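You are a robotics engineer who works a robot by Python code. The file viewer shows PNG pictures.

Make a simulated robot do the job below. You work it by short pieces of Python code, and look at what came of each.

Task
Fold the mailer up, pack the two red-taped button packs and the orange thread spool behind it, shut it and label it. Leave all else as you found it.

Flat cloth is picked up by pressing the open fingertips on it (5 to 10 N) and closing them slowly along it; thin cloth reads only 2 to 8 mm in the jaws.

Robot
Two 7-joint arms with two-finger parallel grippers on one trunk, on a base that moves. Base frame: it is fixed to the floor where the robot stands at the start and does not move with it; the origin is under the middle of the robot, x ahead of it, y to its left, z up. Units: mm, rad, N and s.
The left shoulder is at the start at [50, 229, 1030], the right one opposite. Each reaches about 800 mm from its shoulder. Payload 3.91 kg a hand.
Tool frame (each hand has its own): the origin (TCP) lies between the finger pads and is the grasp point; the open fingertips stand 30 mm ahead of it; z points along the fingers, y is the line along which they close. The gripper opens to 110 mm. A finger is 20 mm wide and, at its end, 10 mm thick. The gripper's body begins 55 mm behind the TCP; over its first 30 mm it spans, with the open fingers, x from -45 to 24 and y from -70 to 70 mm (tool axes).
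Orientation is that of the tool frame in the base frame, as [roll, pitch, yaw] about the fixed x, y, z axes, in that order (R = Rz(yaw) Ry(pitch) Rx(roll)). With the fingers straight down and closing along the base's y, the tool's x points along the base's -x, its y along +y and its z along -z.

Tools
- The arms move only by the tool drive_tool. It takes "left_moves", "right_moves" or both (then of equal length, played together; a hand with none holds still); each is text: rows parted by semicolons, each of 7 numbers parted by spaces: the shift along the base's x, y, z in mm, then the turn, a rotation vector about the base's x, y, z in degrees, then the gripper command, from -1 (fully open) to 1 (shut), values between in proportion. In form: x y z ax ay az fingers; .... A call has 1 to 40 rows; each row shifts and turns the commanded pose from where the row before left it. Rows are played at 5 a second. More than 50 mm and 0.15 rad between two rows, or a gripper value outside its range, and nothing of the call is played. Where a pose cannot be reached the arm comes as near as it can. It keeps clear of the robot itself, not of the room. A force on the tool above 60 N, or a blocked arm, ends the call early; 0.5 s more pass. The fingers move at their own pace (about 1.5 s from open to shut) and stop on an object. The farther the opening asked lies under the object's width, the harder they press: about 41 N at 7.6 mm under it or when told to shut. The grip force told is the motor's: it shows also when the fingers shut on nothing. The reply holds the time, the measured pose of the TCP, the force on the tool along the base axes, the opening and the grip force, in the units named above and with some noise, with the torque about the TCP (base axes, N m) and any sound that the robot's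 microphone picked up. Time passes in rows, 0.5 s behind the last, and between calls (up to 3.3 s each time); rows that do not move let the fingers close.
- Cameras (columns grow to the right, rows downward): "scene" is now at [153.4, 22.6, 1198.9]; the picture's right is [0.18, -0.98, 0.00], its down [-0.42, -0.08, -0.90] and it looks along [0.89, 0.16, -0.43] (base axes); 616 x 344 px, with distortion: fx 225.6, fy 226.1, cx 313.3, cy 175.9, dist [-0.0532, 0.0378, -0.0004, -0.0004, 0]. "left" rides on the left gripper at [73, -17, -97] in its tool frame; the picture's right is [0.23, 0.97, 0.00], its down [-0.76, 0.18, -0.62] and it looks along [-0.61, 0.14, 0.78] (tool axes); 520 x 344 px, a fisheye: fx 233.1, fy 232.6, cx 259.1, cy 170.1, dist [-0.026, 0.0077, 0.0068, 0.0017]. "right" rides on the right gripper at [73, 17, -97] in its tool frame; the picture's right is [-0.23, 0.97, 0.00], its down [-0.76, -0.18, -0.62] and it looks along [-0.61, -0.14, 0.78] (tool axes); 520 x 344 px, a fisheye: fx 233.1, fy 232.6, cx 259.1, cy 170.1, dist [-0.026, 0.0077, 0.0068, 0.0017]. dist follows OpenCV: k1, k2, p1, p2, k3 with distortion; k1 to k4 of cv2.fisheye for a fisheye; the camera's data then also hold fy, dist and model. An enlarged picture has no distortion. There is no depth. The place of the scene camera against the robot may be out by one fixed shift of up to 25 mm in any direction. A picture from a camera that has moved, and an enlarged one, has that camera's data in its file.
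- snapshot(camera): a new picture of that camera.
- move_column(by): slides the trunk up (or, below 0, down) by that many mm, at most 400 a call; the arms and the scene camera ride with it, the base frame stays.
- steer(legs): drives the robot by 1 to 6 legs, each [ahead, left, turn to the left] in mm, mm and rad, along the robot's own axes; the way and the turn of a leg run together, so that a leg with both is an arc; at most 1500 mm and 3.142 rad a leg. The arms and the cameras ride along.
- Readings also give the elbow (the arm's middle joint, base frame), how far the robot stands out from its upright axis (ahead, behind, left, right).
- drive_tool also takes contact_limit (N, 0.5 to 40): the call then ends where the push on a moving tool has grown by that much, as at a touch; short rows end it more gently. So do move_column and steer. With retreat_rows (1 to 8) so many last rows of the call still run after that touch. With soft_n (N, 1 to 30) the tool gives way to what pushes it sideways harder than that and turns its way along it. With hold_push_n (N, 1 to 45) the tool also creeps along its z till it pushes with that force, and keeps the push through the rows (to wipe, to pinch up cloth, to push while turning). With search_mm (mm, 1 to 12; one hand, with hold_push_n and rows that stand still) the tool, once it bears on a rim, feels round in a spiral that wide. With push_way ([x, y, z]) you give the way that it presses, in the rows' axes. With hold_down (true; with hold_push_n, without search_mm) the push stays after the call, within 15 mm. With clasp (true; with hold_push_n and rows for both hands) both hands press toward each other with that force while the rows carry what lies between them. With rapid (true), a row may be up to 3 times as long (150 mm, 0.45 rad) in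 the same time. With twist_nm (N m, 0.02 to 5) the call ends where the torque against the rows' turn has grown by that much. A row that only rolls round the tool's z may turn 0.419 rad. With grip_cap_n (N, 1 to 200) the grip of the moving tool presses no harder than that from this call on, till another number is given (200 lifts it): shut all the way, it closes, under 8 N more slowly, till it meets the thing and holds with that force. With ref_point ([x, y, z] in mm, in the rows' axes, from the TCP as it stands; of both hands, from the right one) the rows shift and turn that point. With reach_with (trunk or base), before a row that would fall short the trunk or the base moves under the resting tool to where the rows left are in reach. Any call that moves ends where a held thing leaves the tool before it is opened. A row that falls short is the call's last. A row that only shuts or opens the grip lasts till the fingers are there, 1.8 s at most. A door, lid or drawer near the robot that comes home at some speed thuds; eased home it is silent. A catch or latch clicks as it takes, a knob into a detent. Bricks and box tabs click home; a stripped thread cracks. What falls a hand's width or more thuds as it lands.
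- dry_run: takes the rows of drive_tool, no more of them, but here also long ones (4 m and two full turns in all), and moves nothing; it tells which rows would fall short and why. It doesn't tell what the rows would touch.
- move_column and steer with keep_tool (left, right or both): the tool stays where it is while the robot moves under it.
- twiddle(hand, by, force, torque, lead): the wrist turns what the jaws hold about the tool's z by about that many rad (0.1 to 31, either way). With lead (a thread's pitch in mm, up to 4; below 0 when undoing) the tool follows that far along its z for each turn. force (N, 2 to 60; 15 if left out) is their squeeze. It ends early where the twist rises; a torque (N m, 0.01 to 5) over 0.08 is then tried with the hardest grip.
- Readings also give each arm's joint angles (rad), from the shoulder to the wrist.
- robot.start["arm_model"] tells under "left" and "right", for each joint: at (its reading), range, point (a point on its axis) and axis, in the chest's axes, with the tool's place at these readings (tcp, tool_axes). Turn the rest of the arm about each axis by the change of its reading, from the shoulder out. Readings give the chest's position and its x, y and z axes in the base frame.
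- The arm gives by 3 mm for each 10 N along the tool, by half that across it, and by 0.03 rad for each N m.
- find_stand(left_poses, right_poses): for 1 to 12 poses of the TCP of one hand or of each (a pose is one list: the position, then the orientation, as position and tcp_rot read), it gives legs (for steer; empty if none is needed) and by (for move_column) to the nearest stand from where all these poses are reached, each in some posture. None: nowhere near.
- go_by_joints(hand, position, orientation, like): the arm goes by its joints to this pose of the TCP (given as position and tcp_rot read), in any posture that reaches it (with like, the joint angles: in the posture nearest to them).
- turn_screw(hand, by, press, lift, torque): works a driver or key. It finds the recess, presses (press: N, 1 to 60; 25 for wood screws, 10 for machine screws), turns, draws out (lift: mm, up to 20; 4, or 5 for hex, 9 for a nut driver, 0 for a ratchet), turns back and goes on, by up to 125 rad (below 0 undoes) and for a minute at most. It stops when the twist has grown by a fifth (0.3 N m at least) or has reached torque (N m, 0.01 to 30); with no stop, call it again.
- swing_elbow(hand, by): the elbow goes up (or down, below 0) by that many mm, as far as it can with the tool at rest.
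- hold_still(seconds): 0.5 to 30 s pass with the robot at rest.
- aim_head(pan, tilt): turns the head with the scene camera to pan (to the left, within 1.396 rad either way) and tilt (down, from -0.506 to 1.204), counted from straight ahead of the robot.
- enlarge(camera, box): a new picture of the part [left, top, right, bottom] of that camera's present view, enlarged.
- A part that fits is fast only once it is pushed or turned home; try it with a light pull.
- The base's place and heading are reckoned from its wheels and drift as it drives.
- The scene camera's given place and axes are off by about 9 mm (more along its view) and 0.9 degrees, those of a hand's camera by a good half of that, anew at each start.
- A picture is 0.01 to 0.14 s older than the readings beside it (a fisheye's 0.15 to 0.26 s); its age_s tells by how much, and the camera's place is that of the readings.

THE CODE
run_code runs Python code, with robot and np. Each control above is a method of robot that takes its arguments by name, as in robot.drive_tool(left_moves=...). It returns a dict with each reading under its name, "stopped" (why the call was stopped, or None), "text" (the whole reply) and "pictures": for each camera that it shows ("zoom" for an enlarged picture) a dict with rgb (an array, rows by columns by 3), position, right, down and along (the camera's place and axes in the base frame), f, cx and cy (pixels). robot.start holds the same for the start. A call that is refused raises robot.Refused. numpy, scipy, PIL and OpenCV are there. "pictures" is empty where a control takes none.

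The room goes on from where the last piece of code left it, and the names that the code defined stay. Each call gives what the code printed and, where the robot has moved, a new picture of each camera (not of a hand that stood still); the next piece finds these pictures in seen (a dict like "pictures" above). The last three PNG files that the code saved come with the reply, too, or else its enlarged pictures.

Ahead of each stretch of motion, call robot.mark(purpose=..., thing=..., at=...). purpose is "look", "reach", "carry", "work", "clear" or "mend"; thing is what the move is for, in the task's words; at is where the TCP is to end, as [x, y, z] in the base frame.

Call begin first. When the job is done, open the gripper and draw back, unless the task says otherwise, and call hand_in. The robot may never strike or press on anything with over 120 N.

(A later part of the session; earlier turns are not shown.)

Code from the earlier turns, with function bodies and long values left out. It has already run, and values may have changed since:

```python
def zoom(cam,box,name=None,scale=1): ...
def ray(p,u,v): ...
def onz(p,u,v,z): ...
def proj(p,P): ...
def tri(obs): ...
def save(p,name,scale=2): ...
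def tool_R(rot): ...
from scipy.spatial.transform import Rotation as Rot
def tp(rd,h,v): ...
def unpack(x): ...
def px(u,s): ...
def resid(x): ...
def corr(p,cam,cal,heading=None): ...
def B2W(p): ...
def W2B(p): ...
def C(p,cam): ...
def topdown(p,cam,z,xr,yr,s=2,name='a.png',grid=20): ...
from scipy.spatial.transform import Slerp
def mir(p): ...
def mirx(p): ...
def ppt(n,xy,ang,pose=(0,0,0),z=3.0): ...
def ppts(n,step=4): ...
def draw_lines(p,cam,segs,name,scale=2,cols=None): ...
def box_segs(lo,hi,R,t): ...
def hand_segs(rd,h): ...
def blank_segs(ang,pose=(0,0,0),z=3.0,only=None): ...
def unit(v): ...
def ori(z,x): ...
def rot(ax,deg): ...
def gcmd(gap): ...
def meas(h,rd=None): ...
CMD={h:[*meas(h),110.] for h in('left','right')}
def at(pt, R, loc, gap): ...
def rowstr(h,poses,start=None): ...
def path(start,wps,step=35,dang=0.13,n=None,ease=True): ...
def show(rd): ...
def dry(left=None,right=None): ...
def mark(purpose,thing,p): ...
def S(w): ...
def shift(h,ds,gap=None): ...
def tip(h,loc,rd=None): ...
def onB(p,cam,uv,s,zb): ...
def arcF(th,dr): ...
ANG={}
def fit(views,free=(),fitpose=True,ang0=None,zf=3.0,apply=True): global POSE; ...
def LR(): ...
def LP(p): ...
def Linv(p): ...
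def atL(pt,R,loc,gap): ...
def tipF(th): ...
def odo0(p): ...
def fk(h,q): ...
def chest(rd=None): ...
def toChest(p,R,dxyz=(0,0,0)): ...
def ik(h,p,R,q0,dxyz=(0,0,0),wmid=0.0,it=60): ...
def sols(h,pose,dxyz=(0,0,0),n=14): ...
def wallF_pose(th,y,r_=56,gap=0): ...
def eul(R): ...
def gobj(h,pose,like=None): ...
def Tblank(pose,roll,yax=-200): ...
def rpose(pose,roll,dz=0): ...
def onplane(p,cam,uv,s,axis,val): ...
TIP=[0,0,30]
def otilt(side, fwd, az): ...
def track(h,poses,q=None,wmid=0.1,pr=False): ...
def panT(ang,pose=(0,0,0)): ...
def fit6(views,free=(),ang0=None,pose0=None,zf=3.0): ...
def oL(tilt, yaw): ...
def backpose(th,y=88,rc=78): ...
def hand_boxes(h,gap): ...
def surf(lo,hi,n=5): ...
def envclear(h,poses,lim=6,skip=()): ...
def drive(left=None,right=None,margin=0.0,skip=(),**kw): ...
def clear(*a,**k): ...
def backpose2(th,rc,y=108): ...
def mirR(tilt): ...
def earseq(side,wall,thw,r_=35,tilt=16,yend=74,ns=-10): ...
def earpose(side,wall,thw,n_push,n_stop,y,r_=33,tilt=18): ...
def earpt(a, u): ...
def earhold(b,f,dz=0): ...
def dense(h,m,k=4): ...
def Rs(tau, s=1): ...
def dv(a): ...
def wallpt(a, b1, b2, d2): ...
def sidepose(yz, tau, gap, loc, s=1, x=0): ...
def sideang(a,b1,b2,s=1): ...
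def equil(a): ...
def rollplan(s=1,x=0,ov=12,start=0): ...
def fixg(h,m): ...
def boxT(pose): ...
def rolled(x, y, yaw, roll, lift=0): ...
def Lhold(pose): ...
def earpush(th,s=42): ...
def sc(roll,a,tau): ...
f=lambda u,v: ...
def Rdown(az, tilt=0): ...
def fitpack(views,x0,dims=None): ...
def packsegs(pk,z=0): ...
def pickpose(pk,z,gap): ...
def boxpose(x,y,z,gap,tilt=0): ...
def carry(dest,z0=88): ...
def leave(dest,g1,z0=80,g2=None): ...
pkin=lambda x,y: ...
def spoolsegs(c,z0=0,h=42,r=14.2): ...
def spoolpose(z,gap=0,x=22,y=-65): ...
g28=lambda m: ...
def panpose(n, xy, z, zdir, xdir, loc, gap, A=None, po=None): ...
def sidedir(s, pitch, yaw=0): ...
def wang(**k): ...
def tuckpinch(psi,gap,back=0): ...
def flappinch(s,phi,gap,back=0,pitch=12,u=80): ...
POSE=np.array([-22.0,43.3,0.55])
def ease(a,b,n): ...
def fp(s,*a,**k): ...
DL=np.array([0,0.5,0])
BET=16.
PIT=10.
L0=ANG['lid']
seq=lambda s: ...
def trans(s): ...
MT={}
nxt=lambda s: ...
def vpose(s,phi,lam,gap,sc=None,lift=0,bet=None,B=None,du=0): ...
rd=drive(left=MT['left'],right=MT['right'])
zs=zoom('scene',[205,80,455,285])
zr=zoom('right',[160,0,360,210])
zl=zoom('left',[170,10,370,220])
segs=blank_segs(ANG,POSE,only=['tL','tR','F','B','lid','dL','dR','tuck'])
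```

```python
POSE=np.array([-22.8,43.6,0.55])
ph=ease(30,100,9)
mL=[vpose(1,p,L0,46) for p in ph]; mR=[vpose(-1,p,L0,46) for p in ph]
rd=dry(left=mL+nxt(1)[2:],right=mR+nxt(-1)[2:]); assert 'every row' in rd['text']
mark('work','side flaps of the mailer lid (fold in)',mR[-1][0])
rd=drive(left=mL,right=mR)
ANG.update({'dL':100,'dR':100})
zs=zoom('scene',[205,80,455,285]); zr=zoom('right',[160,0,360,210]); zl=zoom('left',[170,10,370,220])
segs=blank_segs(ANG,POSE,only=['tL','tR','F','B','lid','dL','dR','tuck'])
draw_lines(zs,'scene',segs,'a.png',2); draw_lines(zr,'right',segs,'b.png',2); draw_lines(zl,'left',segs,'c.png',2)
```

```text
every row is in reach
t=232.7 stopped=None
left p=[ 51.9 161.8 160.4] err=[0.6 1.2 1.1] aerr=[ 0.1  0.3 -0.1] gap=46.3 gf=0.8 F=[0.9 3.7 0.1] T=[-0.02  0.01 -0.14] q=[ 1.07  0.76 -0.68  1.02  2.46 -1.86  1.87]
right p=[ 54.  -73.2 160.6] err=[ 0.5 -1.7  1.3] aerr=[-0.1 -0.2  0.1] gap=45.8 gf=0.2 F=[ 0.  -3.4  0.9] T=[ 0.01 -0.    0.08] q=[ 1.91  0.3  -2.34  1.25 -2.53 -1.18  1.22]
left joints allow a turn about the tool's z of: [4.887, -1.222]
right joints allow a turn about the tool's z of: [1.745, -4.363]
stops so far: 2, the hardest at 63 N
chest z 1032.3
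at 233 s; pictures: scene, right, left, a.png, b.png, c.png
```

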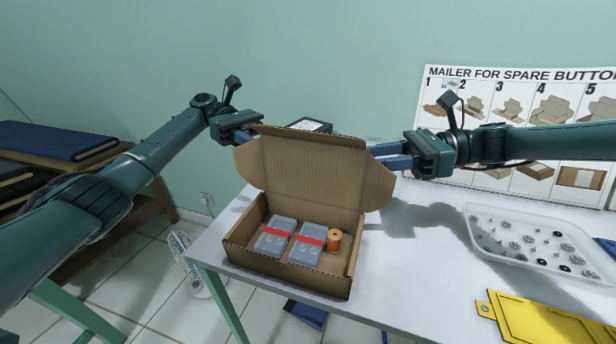

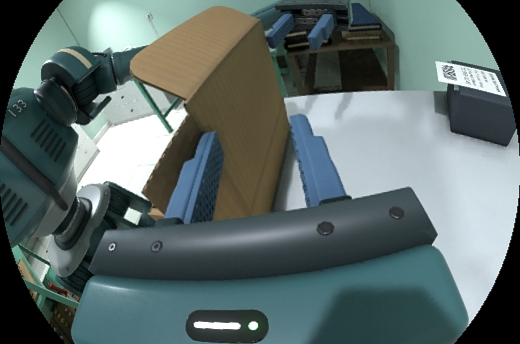

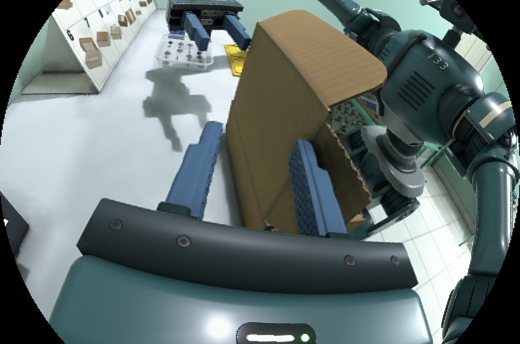

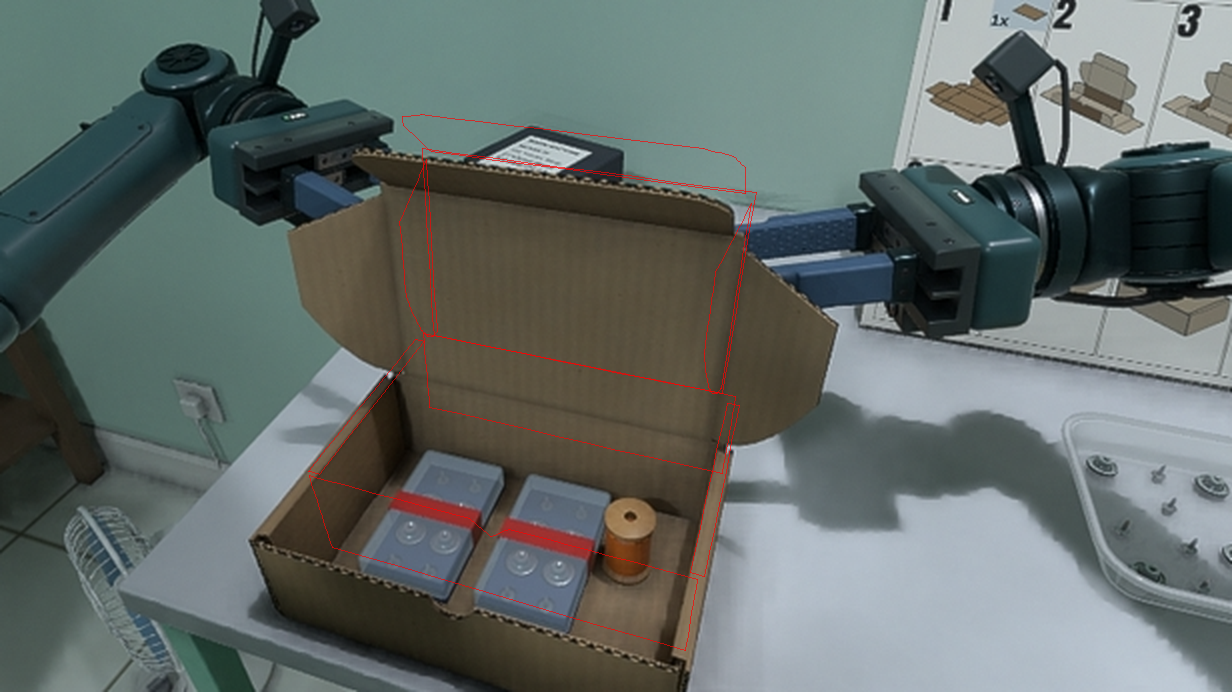

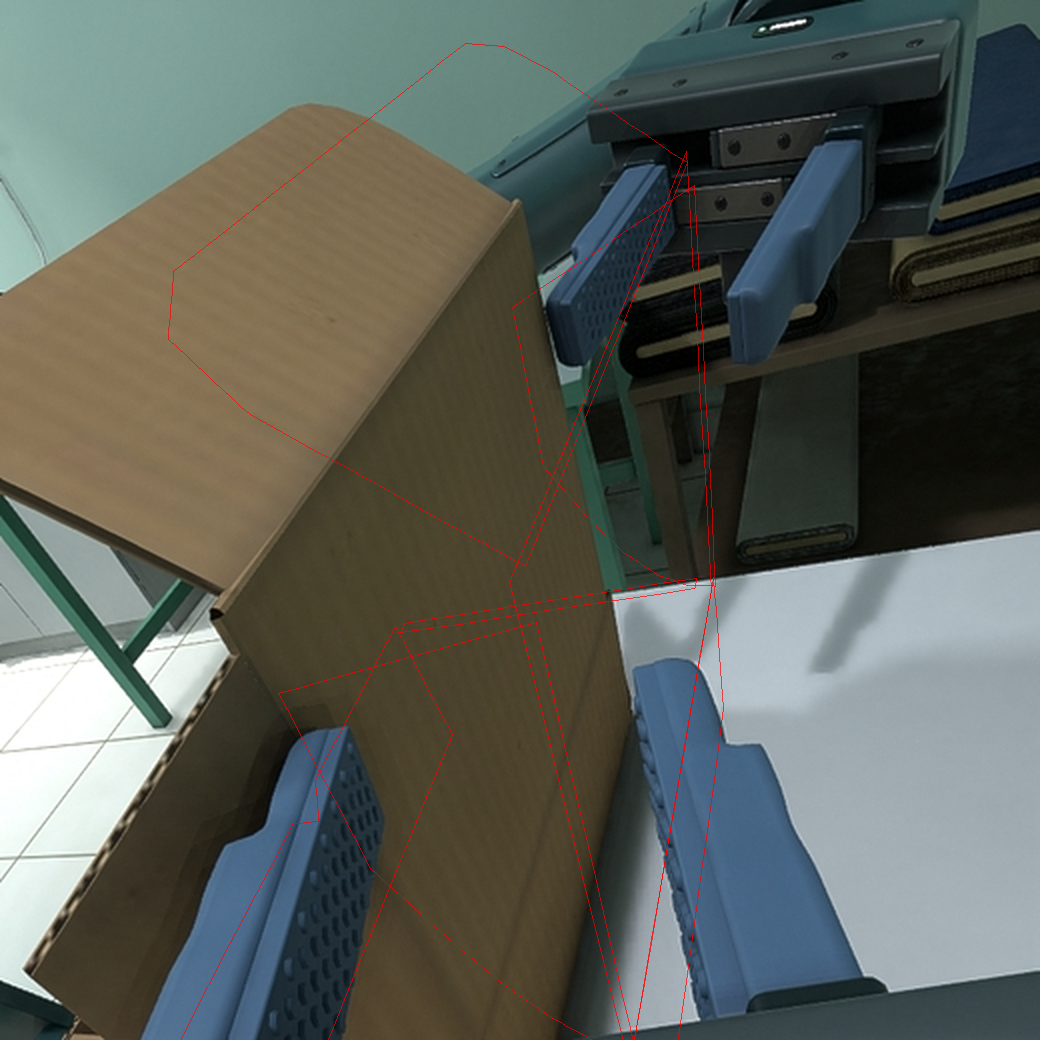

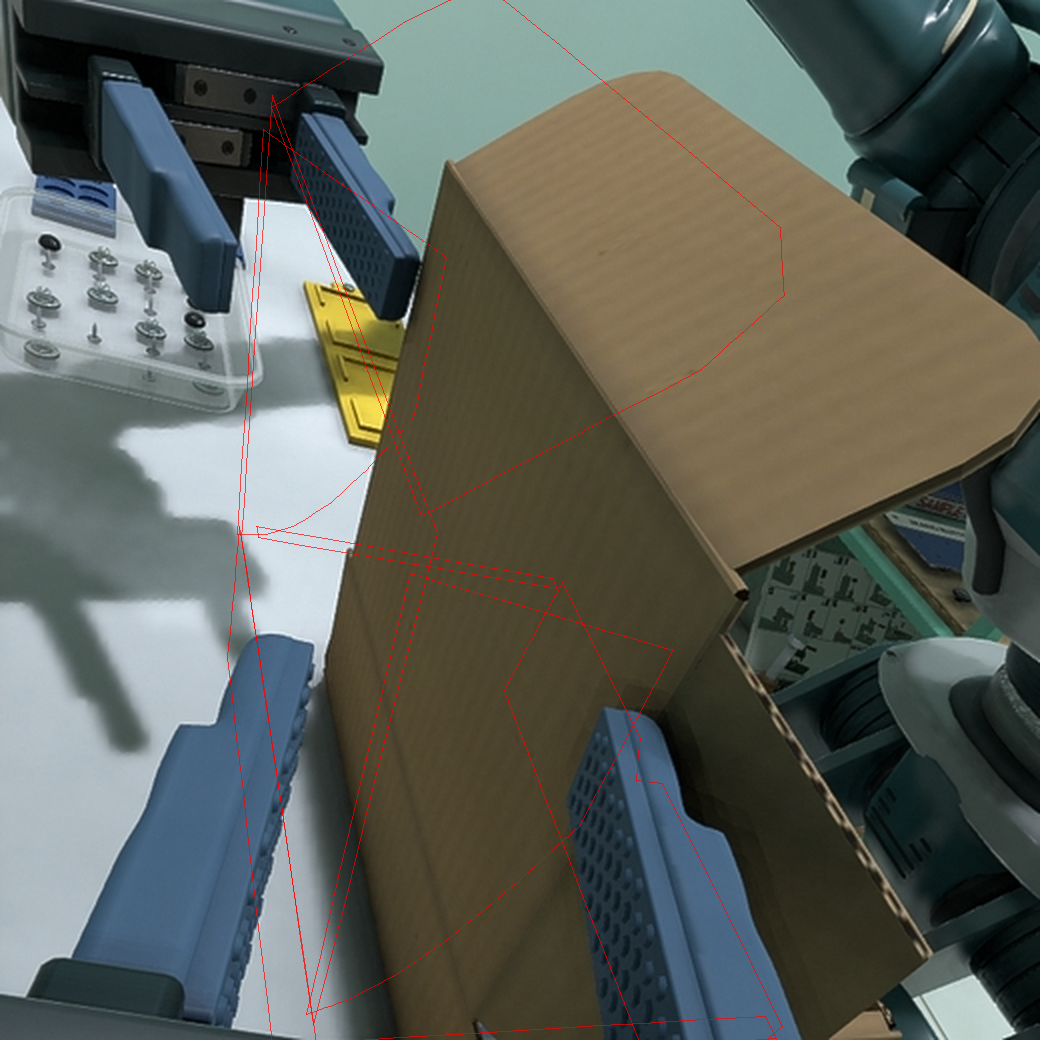

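```python
zs=zoom('scene',[205,105,425,310],'a.png',2)
```

```text
at 233 s; pictures: a.png
```

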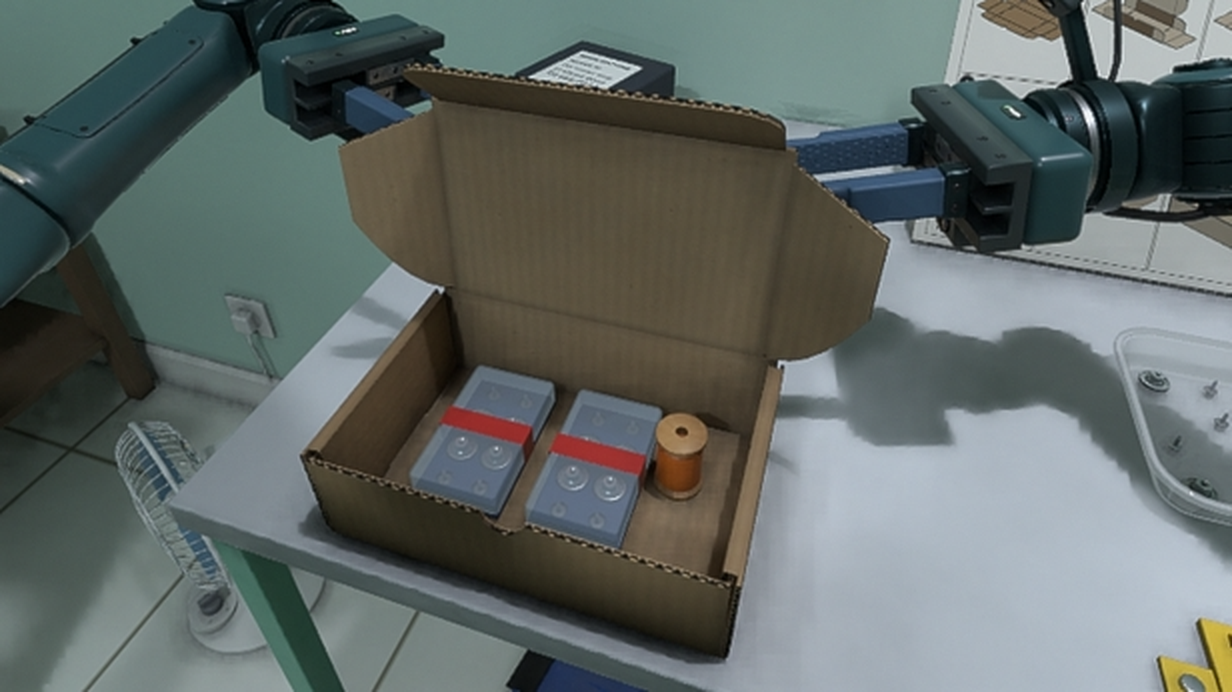

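```python
POSE=np.array([-66.,43.6,0.5]); ANG.update({'dL':34,'dR':34})
VS=(zs,'scene',2,{'dL2':(340,148),'dR2':(888,240),'lidR':(797,151),('oL',-67.4,171,0):(301,455),('oR',-67.4,-171,0):(742,577),('oR',-66,-108,0):(727,657),('oL',-66,108,0):(329,528),('oL',67.4,171,0):(436,290),('oR',67.4,-171,0):(784,366),'dL1':(354,220),'dR1':(871,318)})
VR=(zr,'right',2,{('dR',232,-150,1.5):(30,970),('lid',257,-97,1.5):(215,614),('lid',257,97,1.5):(516,203),('B',128.5,105,0):(610,592)})
VL=(zl,'left',2,{('dL',232,150,1.5):(927,952),('lid',257,97,1.5):(742,594),('lid',257,-97,1.5):(450,162),('B',128.5,-105,0):(349,549)})
a_,p_=fit([VS,VR,VL],free=('B','lid','dL','dR'))
segs=blank_segs(ANG,POSE,only=['tL','tR','F','B','lid','dL','dR','tuck'])
draw_lines(zs,'scene',segs,'a.png',2); draw_lines(zr,'right',segs,'b.png',2); draw_lines(zl,'left',segs,'c.png',2)
for h in('left','right'): print(h,clear(h,[[*meas(h),46]],ANG,POSE))
```

```text
pose [-67.01  43.56   0.61] {'B': 84.6, 'lid': 2.1, 'dL': 28.3, 'dR': 25.6} res {'dL2': 1.5, 'dR2': 1.4, 'lidR': 0.9, "('oL', -67.4, 171, 0)": 1.3, "('oR', -67.4, -171, 0)": 3.2, "('oR', -66, -108, 0)": 1.1, "('oL', -66, 108, 0)": 1.1, "('oL', 67.4, 171, 0)": 1.7, "('oR', 67.4, -171, 0)": 0.8, 'dL1': 0.6, 'dR1': 2.0, "('dR', 232, -150, 1.5)": 2.6, "('lid', 257, -97, 1.5)": 1.4, "('lid', 257, 97, 1.5)": 0.5, "('B', 128.5, 105, 0)": 0.9, "('dL', 232, 150, 1.5)": 0.9, "('B', 128.5, -105, 0)": 1.5}
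left [(0.9, ('f+', 'dL'), 0), (0.9, ('f+', 'lid'), 0)]
right [(0.5, ('f-', 'dR'), 0), (0.5, ('f-', 'lid'), 0)]
at 233 s; pictures: a.png, b.png, c.png
```

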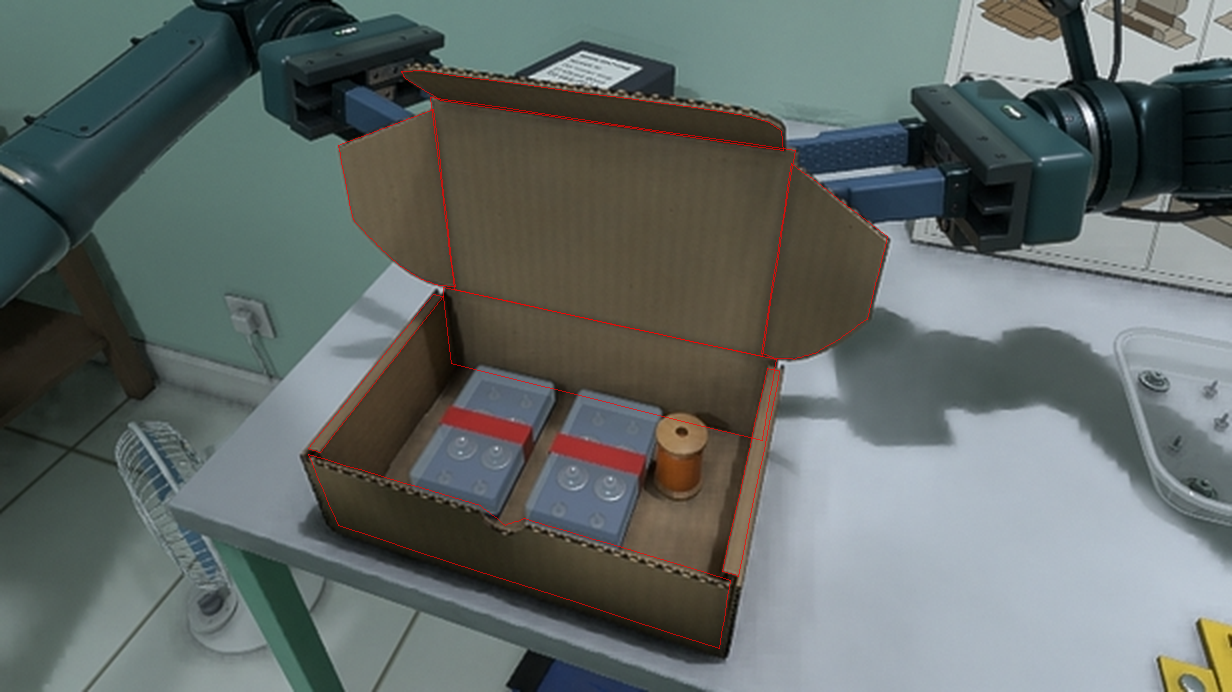

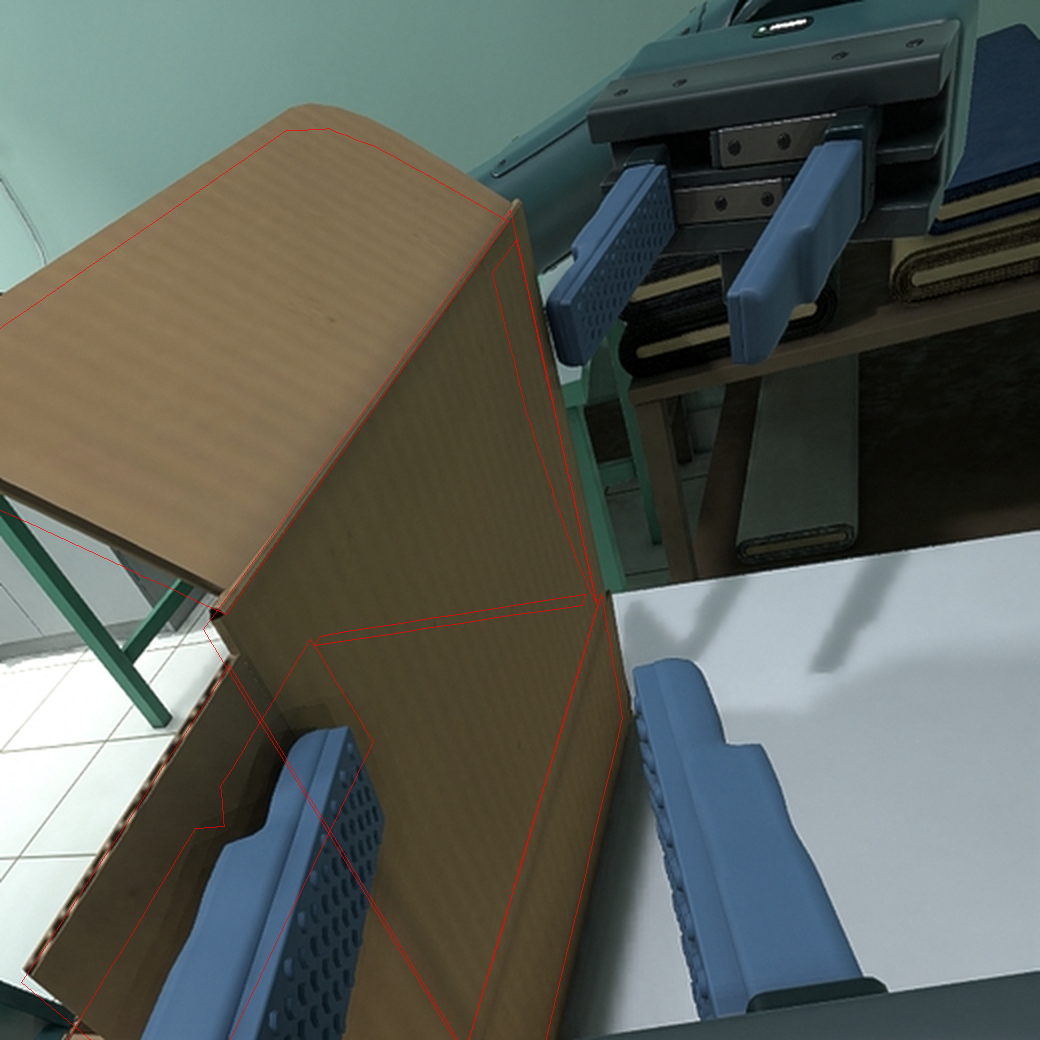

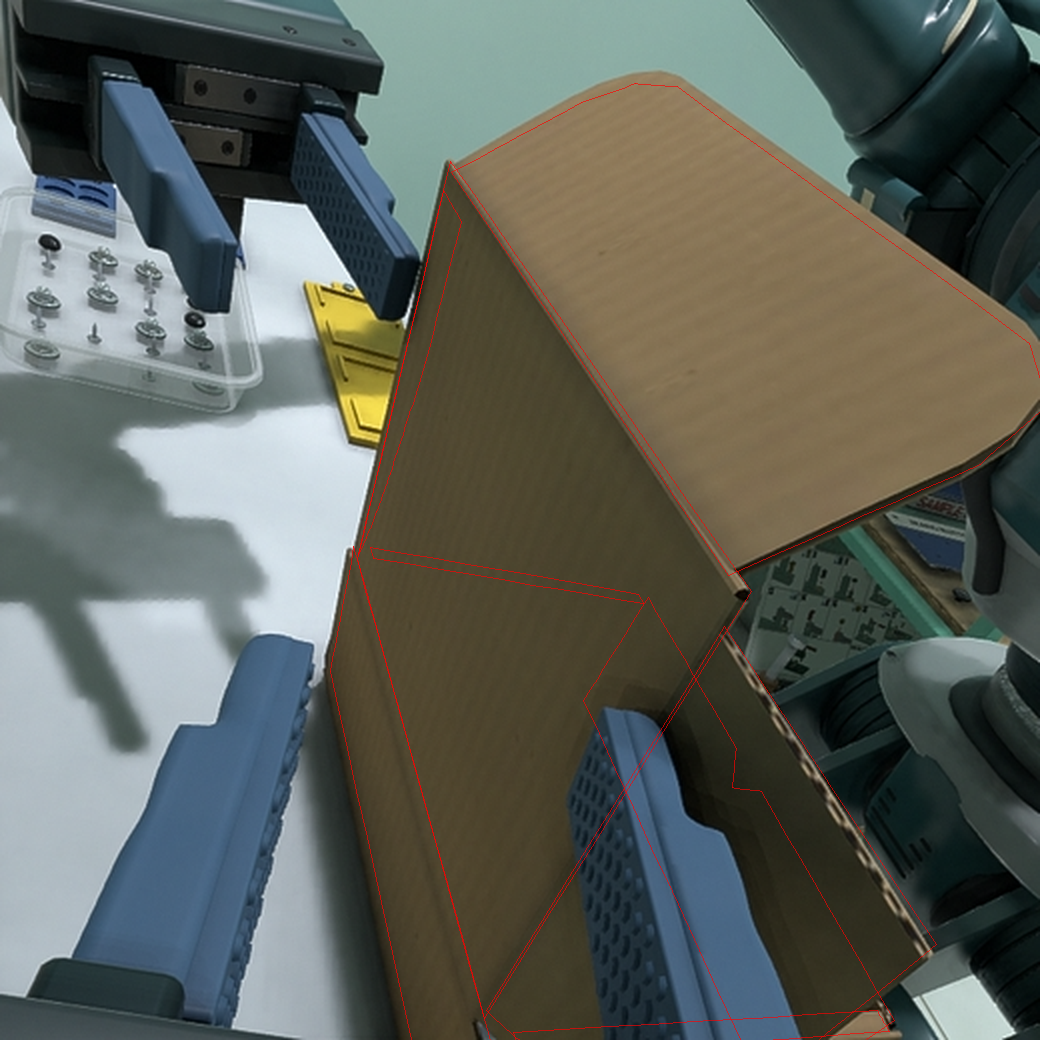

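```python
ANG.update({'B':85.3,'lid':-1.0,'dL':29,'dR':28}); POSE=np.array([-67.0,43.6,0.6])
def fq(s,phi,gap,back=0,po=None,st=25,u=88,pitch=12):
    k='dL' if s>0 else 'dR'
    P=panpose(k,(128.5+u,s*(97+st)),1.5,sidedir(s,pitch),[1,0,0],TIP,gap,wang(**{k:phi}),po); P[0]=P[0]-P[1][:,2]*back
    if s>0: P[0]=P[0]+DL
    return P
MT={}
for s,h in((1,'left'),(-1,'right')):
    c=CMD[h]; k='dL' if s>0 else 'dR'; e=fq(s,28,30,42); sl=Slerp([0,1],Rot.from_matrix([c[1],e[1]]))
    P=lambda phi,r,f,g:at(ppt(k,(128.5+95,s*(97+r)),wang(**{k:phi}),POSE,1.5),sl(f).as_matrix(),TIP,g)
    w=[[c[0]-c[1][:,2]*22+[3,0,0],c[1],46],P(-22,68,0.3,40),P(4,70,0.65,32),e]
    MT[h]=fixg(h,path(c,w,n=11)); D=dense(h,MT[h])
    cl=clear(h,D[5:],ANG,POSE); print(h,cl[:3],max(Rot.from_matrix(b[1]@a[1].T).magnitude() for a,b in zip(MT[h],MT[h][1:]))); assert min([x[0] for x in cl]+[9])>3
PB=np.array([-25,43.6,0.5])
for top in(60,66,72):
    nx=lambda s:[fq(s,28,0)]+[fq(s,28+(top-28)*f,0,po=POSE+(PB-POSE)*min(1,1.5*f)) for f in(0.2,0.4,0.6,0.8,1)]
    print(top,robot.dry_run(left_moves=rowstr('left',MT['left']+nx(1)),right_moves=rowstr('right',MT['right']+nx(-1)))['text'])
mark('mend','side flaps of the mailer lid',MT['right'][-1][0])
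rd=drive(left=MT['left'],right=MT['right'])
zs=zoom('scene',[205,105,425,310]); zr=zoom('right',[160,0,360,210]); zl=zoom('left',[170,10,370,220])
segs=blank_segs(ANG,POSE,only=['tL','tR','F','B','lid','dL','dR','tuck'])
draw_lines(zs,'scene',segs,'a.png',2); draw_lines(zr,'right',segs,'b.png',2); draw_lines(zl,'left',segs,'c.png',2)
```

```text
left [] 0.08724985241850895
right [] 0.08709344386850112
60 every row is in reach
66 every row is in reach
72 every row is in reach
t=236.3 stopped=None
left p=[-31.7 225.3 172.8] err=[ 0.5 -0.4  2.1] aerr=[0.1 0.1 0.1] gap=30.4 gf=0.2 F=[-0.2 -0.3 -0.5] T=[ 0.01  0.01 -0.06] q=[ 0.04  1.03  0.39  1.9   2.15 -1.24  2.36]
right p=[ -28.3 -137.7  171.9] err=[-0.  -0.4  1.2] aerr=[-0.5  0.1 -0.1] gap=29.5 gf=0.0 F=[-0.   0.6  0.1] T=[-0.   -0.01 -0.01] q=[ 1.7   1.01 -1.74  2.28 -2.27  0.23  0.83]
left joints allow a turn about the tool's z of: [5.585, -0.873]
right joints allow a turn about the tool's z of: [3.316, -4.363]
stops so far: 2, the hardest at 63 N
chest z 1030.6
at 236 s; pictures: scene, right, left, a.png, b.png, c.png
```

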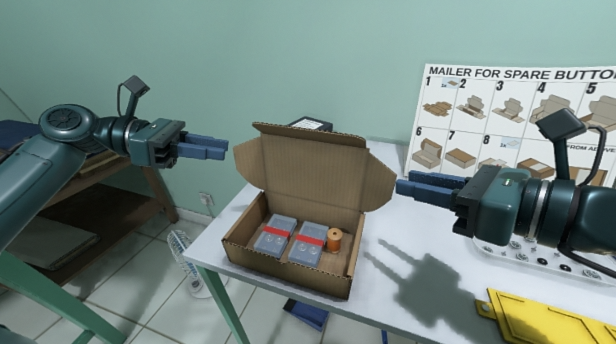

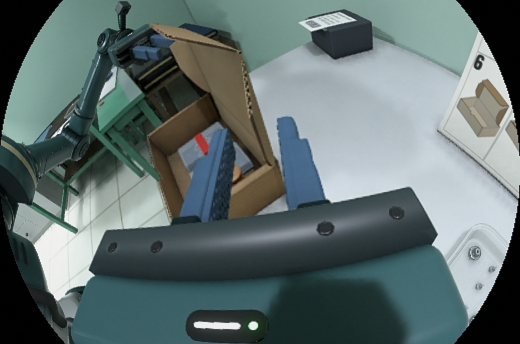

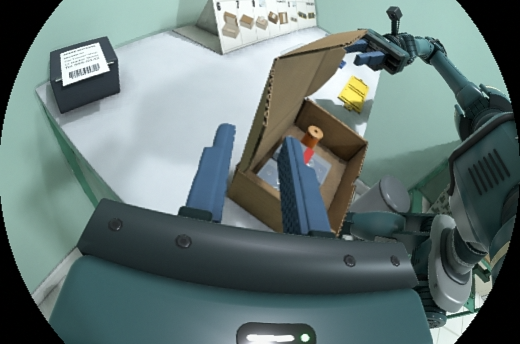

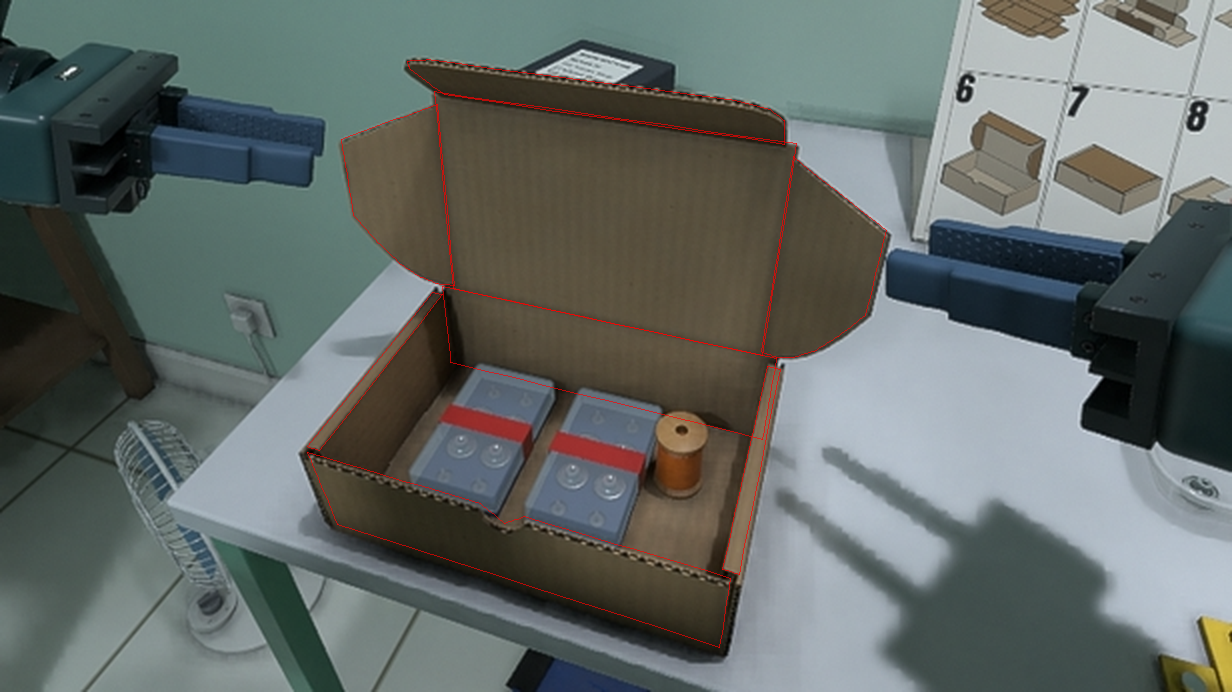

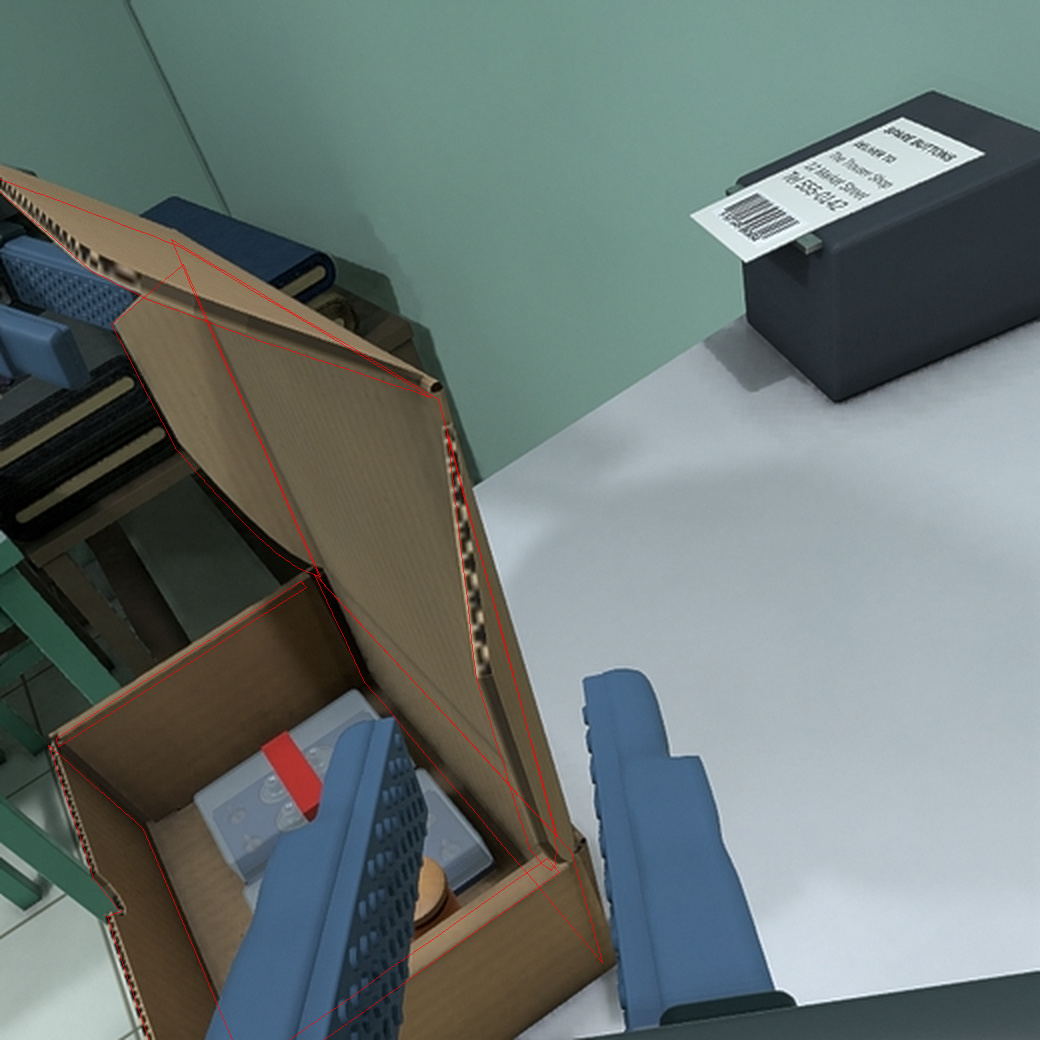

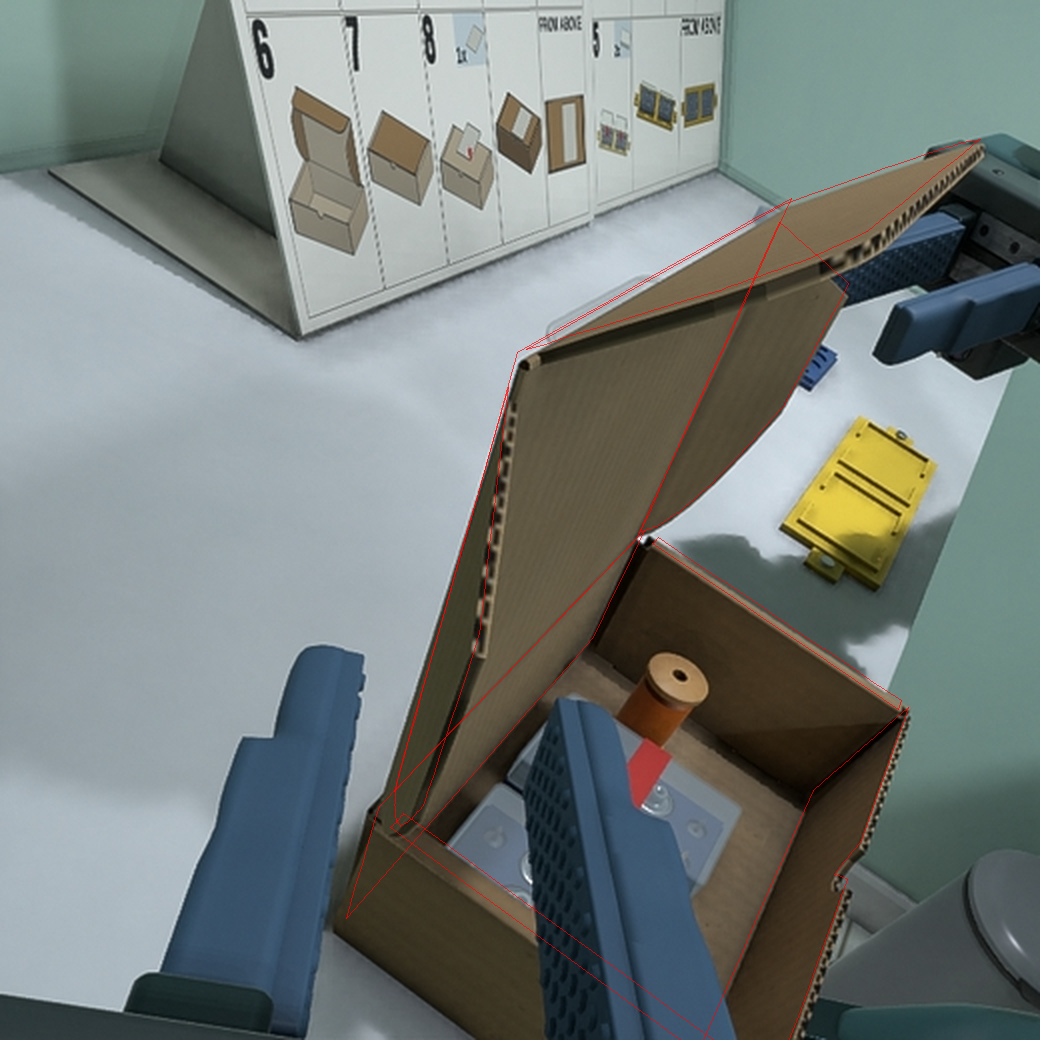

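```python
mL=path(CMD['left'],[fq(1,29,30,20),fq(1,29,30)],n=4); mR=path(CMD['right'],[fq(-1,28,30,20),fq(-1,28,30)],n=4)
drive(left=mL,right=mR,quiet=True); rd=drive(left=[fq(1,29,0)],right=[fq(-1,28,0)])
assert max(rd['left_finger_gap'],rd['right_finger_gap'])<4 and min(rd['left_finger_gap'],rd['right_finger_gap'])>0.8
fs=ease(0,1,10); P0_=POSE.copy()
po=lambda f:P0_+(PB-P0_)*np.interp(f,[0,0.7,1],[0,0.92,1])
mL=[fq(1,29+41*f**1.3,0,po=po(f)) for f in fs]; mR=[fq(-1,28+42*f**1.3,0,po=po(f)) for f in fs]
rd=dry(left=mL,right=mR); assert 'every row' in rd['text']
mark('mend','mailer (draw back from the bench edge, fold the flaps)',mR[-1][0])
rd=drive(left=mL,right=mR)
POSE=PB.copy(); ANG.update({'dL':70,'dR':70})
zs=zoom('scene',[205,80,455,285]); zr=zoom('right',[160,0,360,210]); zl=zoom('left',[170,10,370,220])
segs=blank_segs(ANG,POSE,only=['tL','tR','F','B','lid','dL','dR','tuck'])
draw_lines(zs,'scene',segs,'a.png',2); draw_lines(zr,'right',segs,'b.png',2); draw_lines(zl,'left',segs,'c.png',2)
```

```text
t=238.2 stopped=None
left p=[-13.9 188.4 161.2] err=[ 0.4 -0.7  1. ] aerr=[ 0.1 -0.  -0.2] gap=2.1 gf=40.7 F=[ 0.7  0.  -0.7] T=[ 0.12 -0.   -0.02] q=[ 0.12  1.02  0.22  1.95  2.07 -1.11  2.4 ]
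right p=[ -10.8 -100.5  161.4] err=[-0.4  0.2  1.3] aerr=[-0.4  0.   0.1] gap=2.6 gf=41.4 F=[-0.3  0.4  0.3] T=[-0.05 -0.05  0.02] q=[ 1.56  0.86 -1.62  2.18 -2.38  0.3   0.88]
left_mean force: [0.4, 0.15, -0.02]
right_mean force: [0.07, 0.13, 0.06]
left joints allow a turn about the tool's z of: [5.585, -1.047]
right joints allow a turn about the tool's z of: [3.316, -4.363]
stops so far: 2, the hardest at 63 N
chest z 1030.6
every row is in reach
t=240.9 stopped=None
left p=[  5.1 159.6 162.4] err=[ 1.4 -0.4 -0.2] aerr=[ 0.   0.2 -0.4] gap=1.8 gf=41.0 F=[-0.5 -1.4  0.8] T=[ 0.04  0.05 -0.16] q=[ 0.31  0.23  0.32  2.41  0.73 -1.53  3.02]
right p=[  5.3 -72.2 164.1] err=[-0.3 -0.5  1.5] aerr=[-0.1 -0.1  0.2] gap=1.8 gf=40.6 F=[ 0.4  2.1 -0.5] T=[-0.01 -0.01  0.17] q=[ 1.6   0.4  -1.62  2.23 -2.85  1.45  1.62]
left joints allow a turn about the tool's z of: [6.283, -0.524]
right joints allow a turn about the tool's z of: [1.396, -3.84]
stops so far: 2, the hardest at 63 N
chest z 1030.2
at 241 s; pictures: scene, right, left, a.png, b.png, c.png
```

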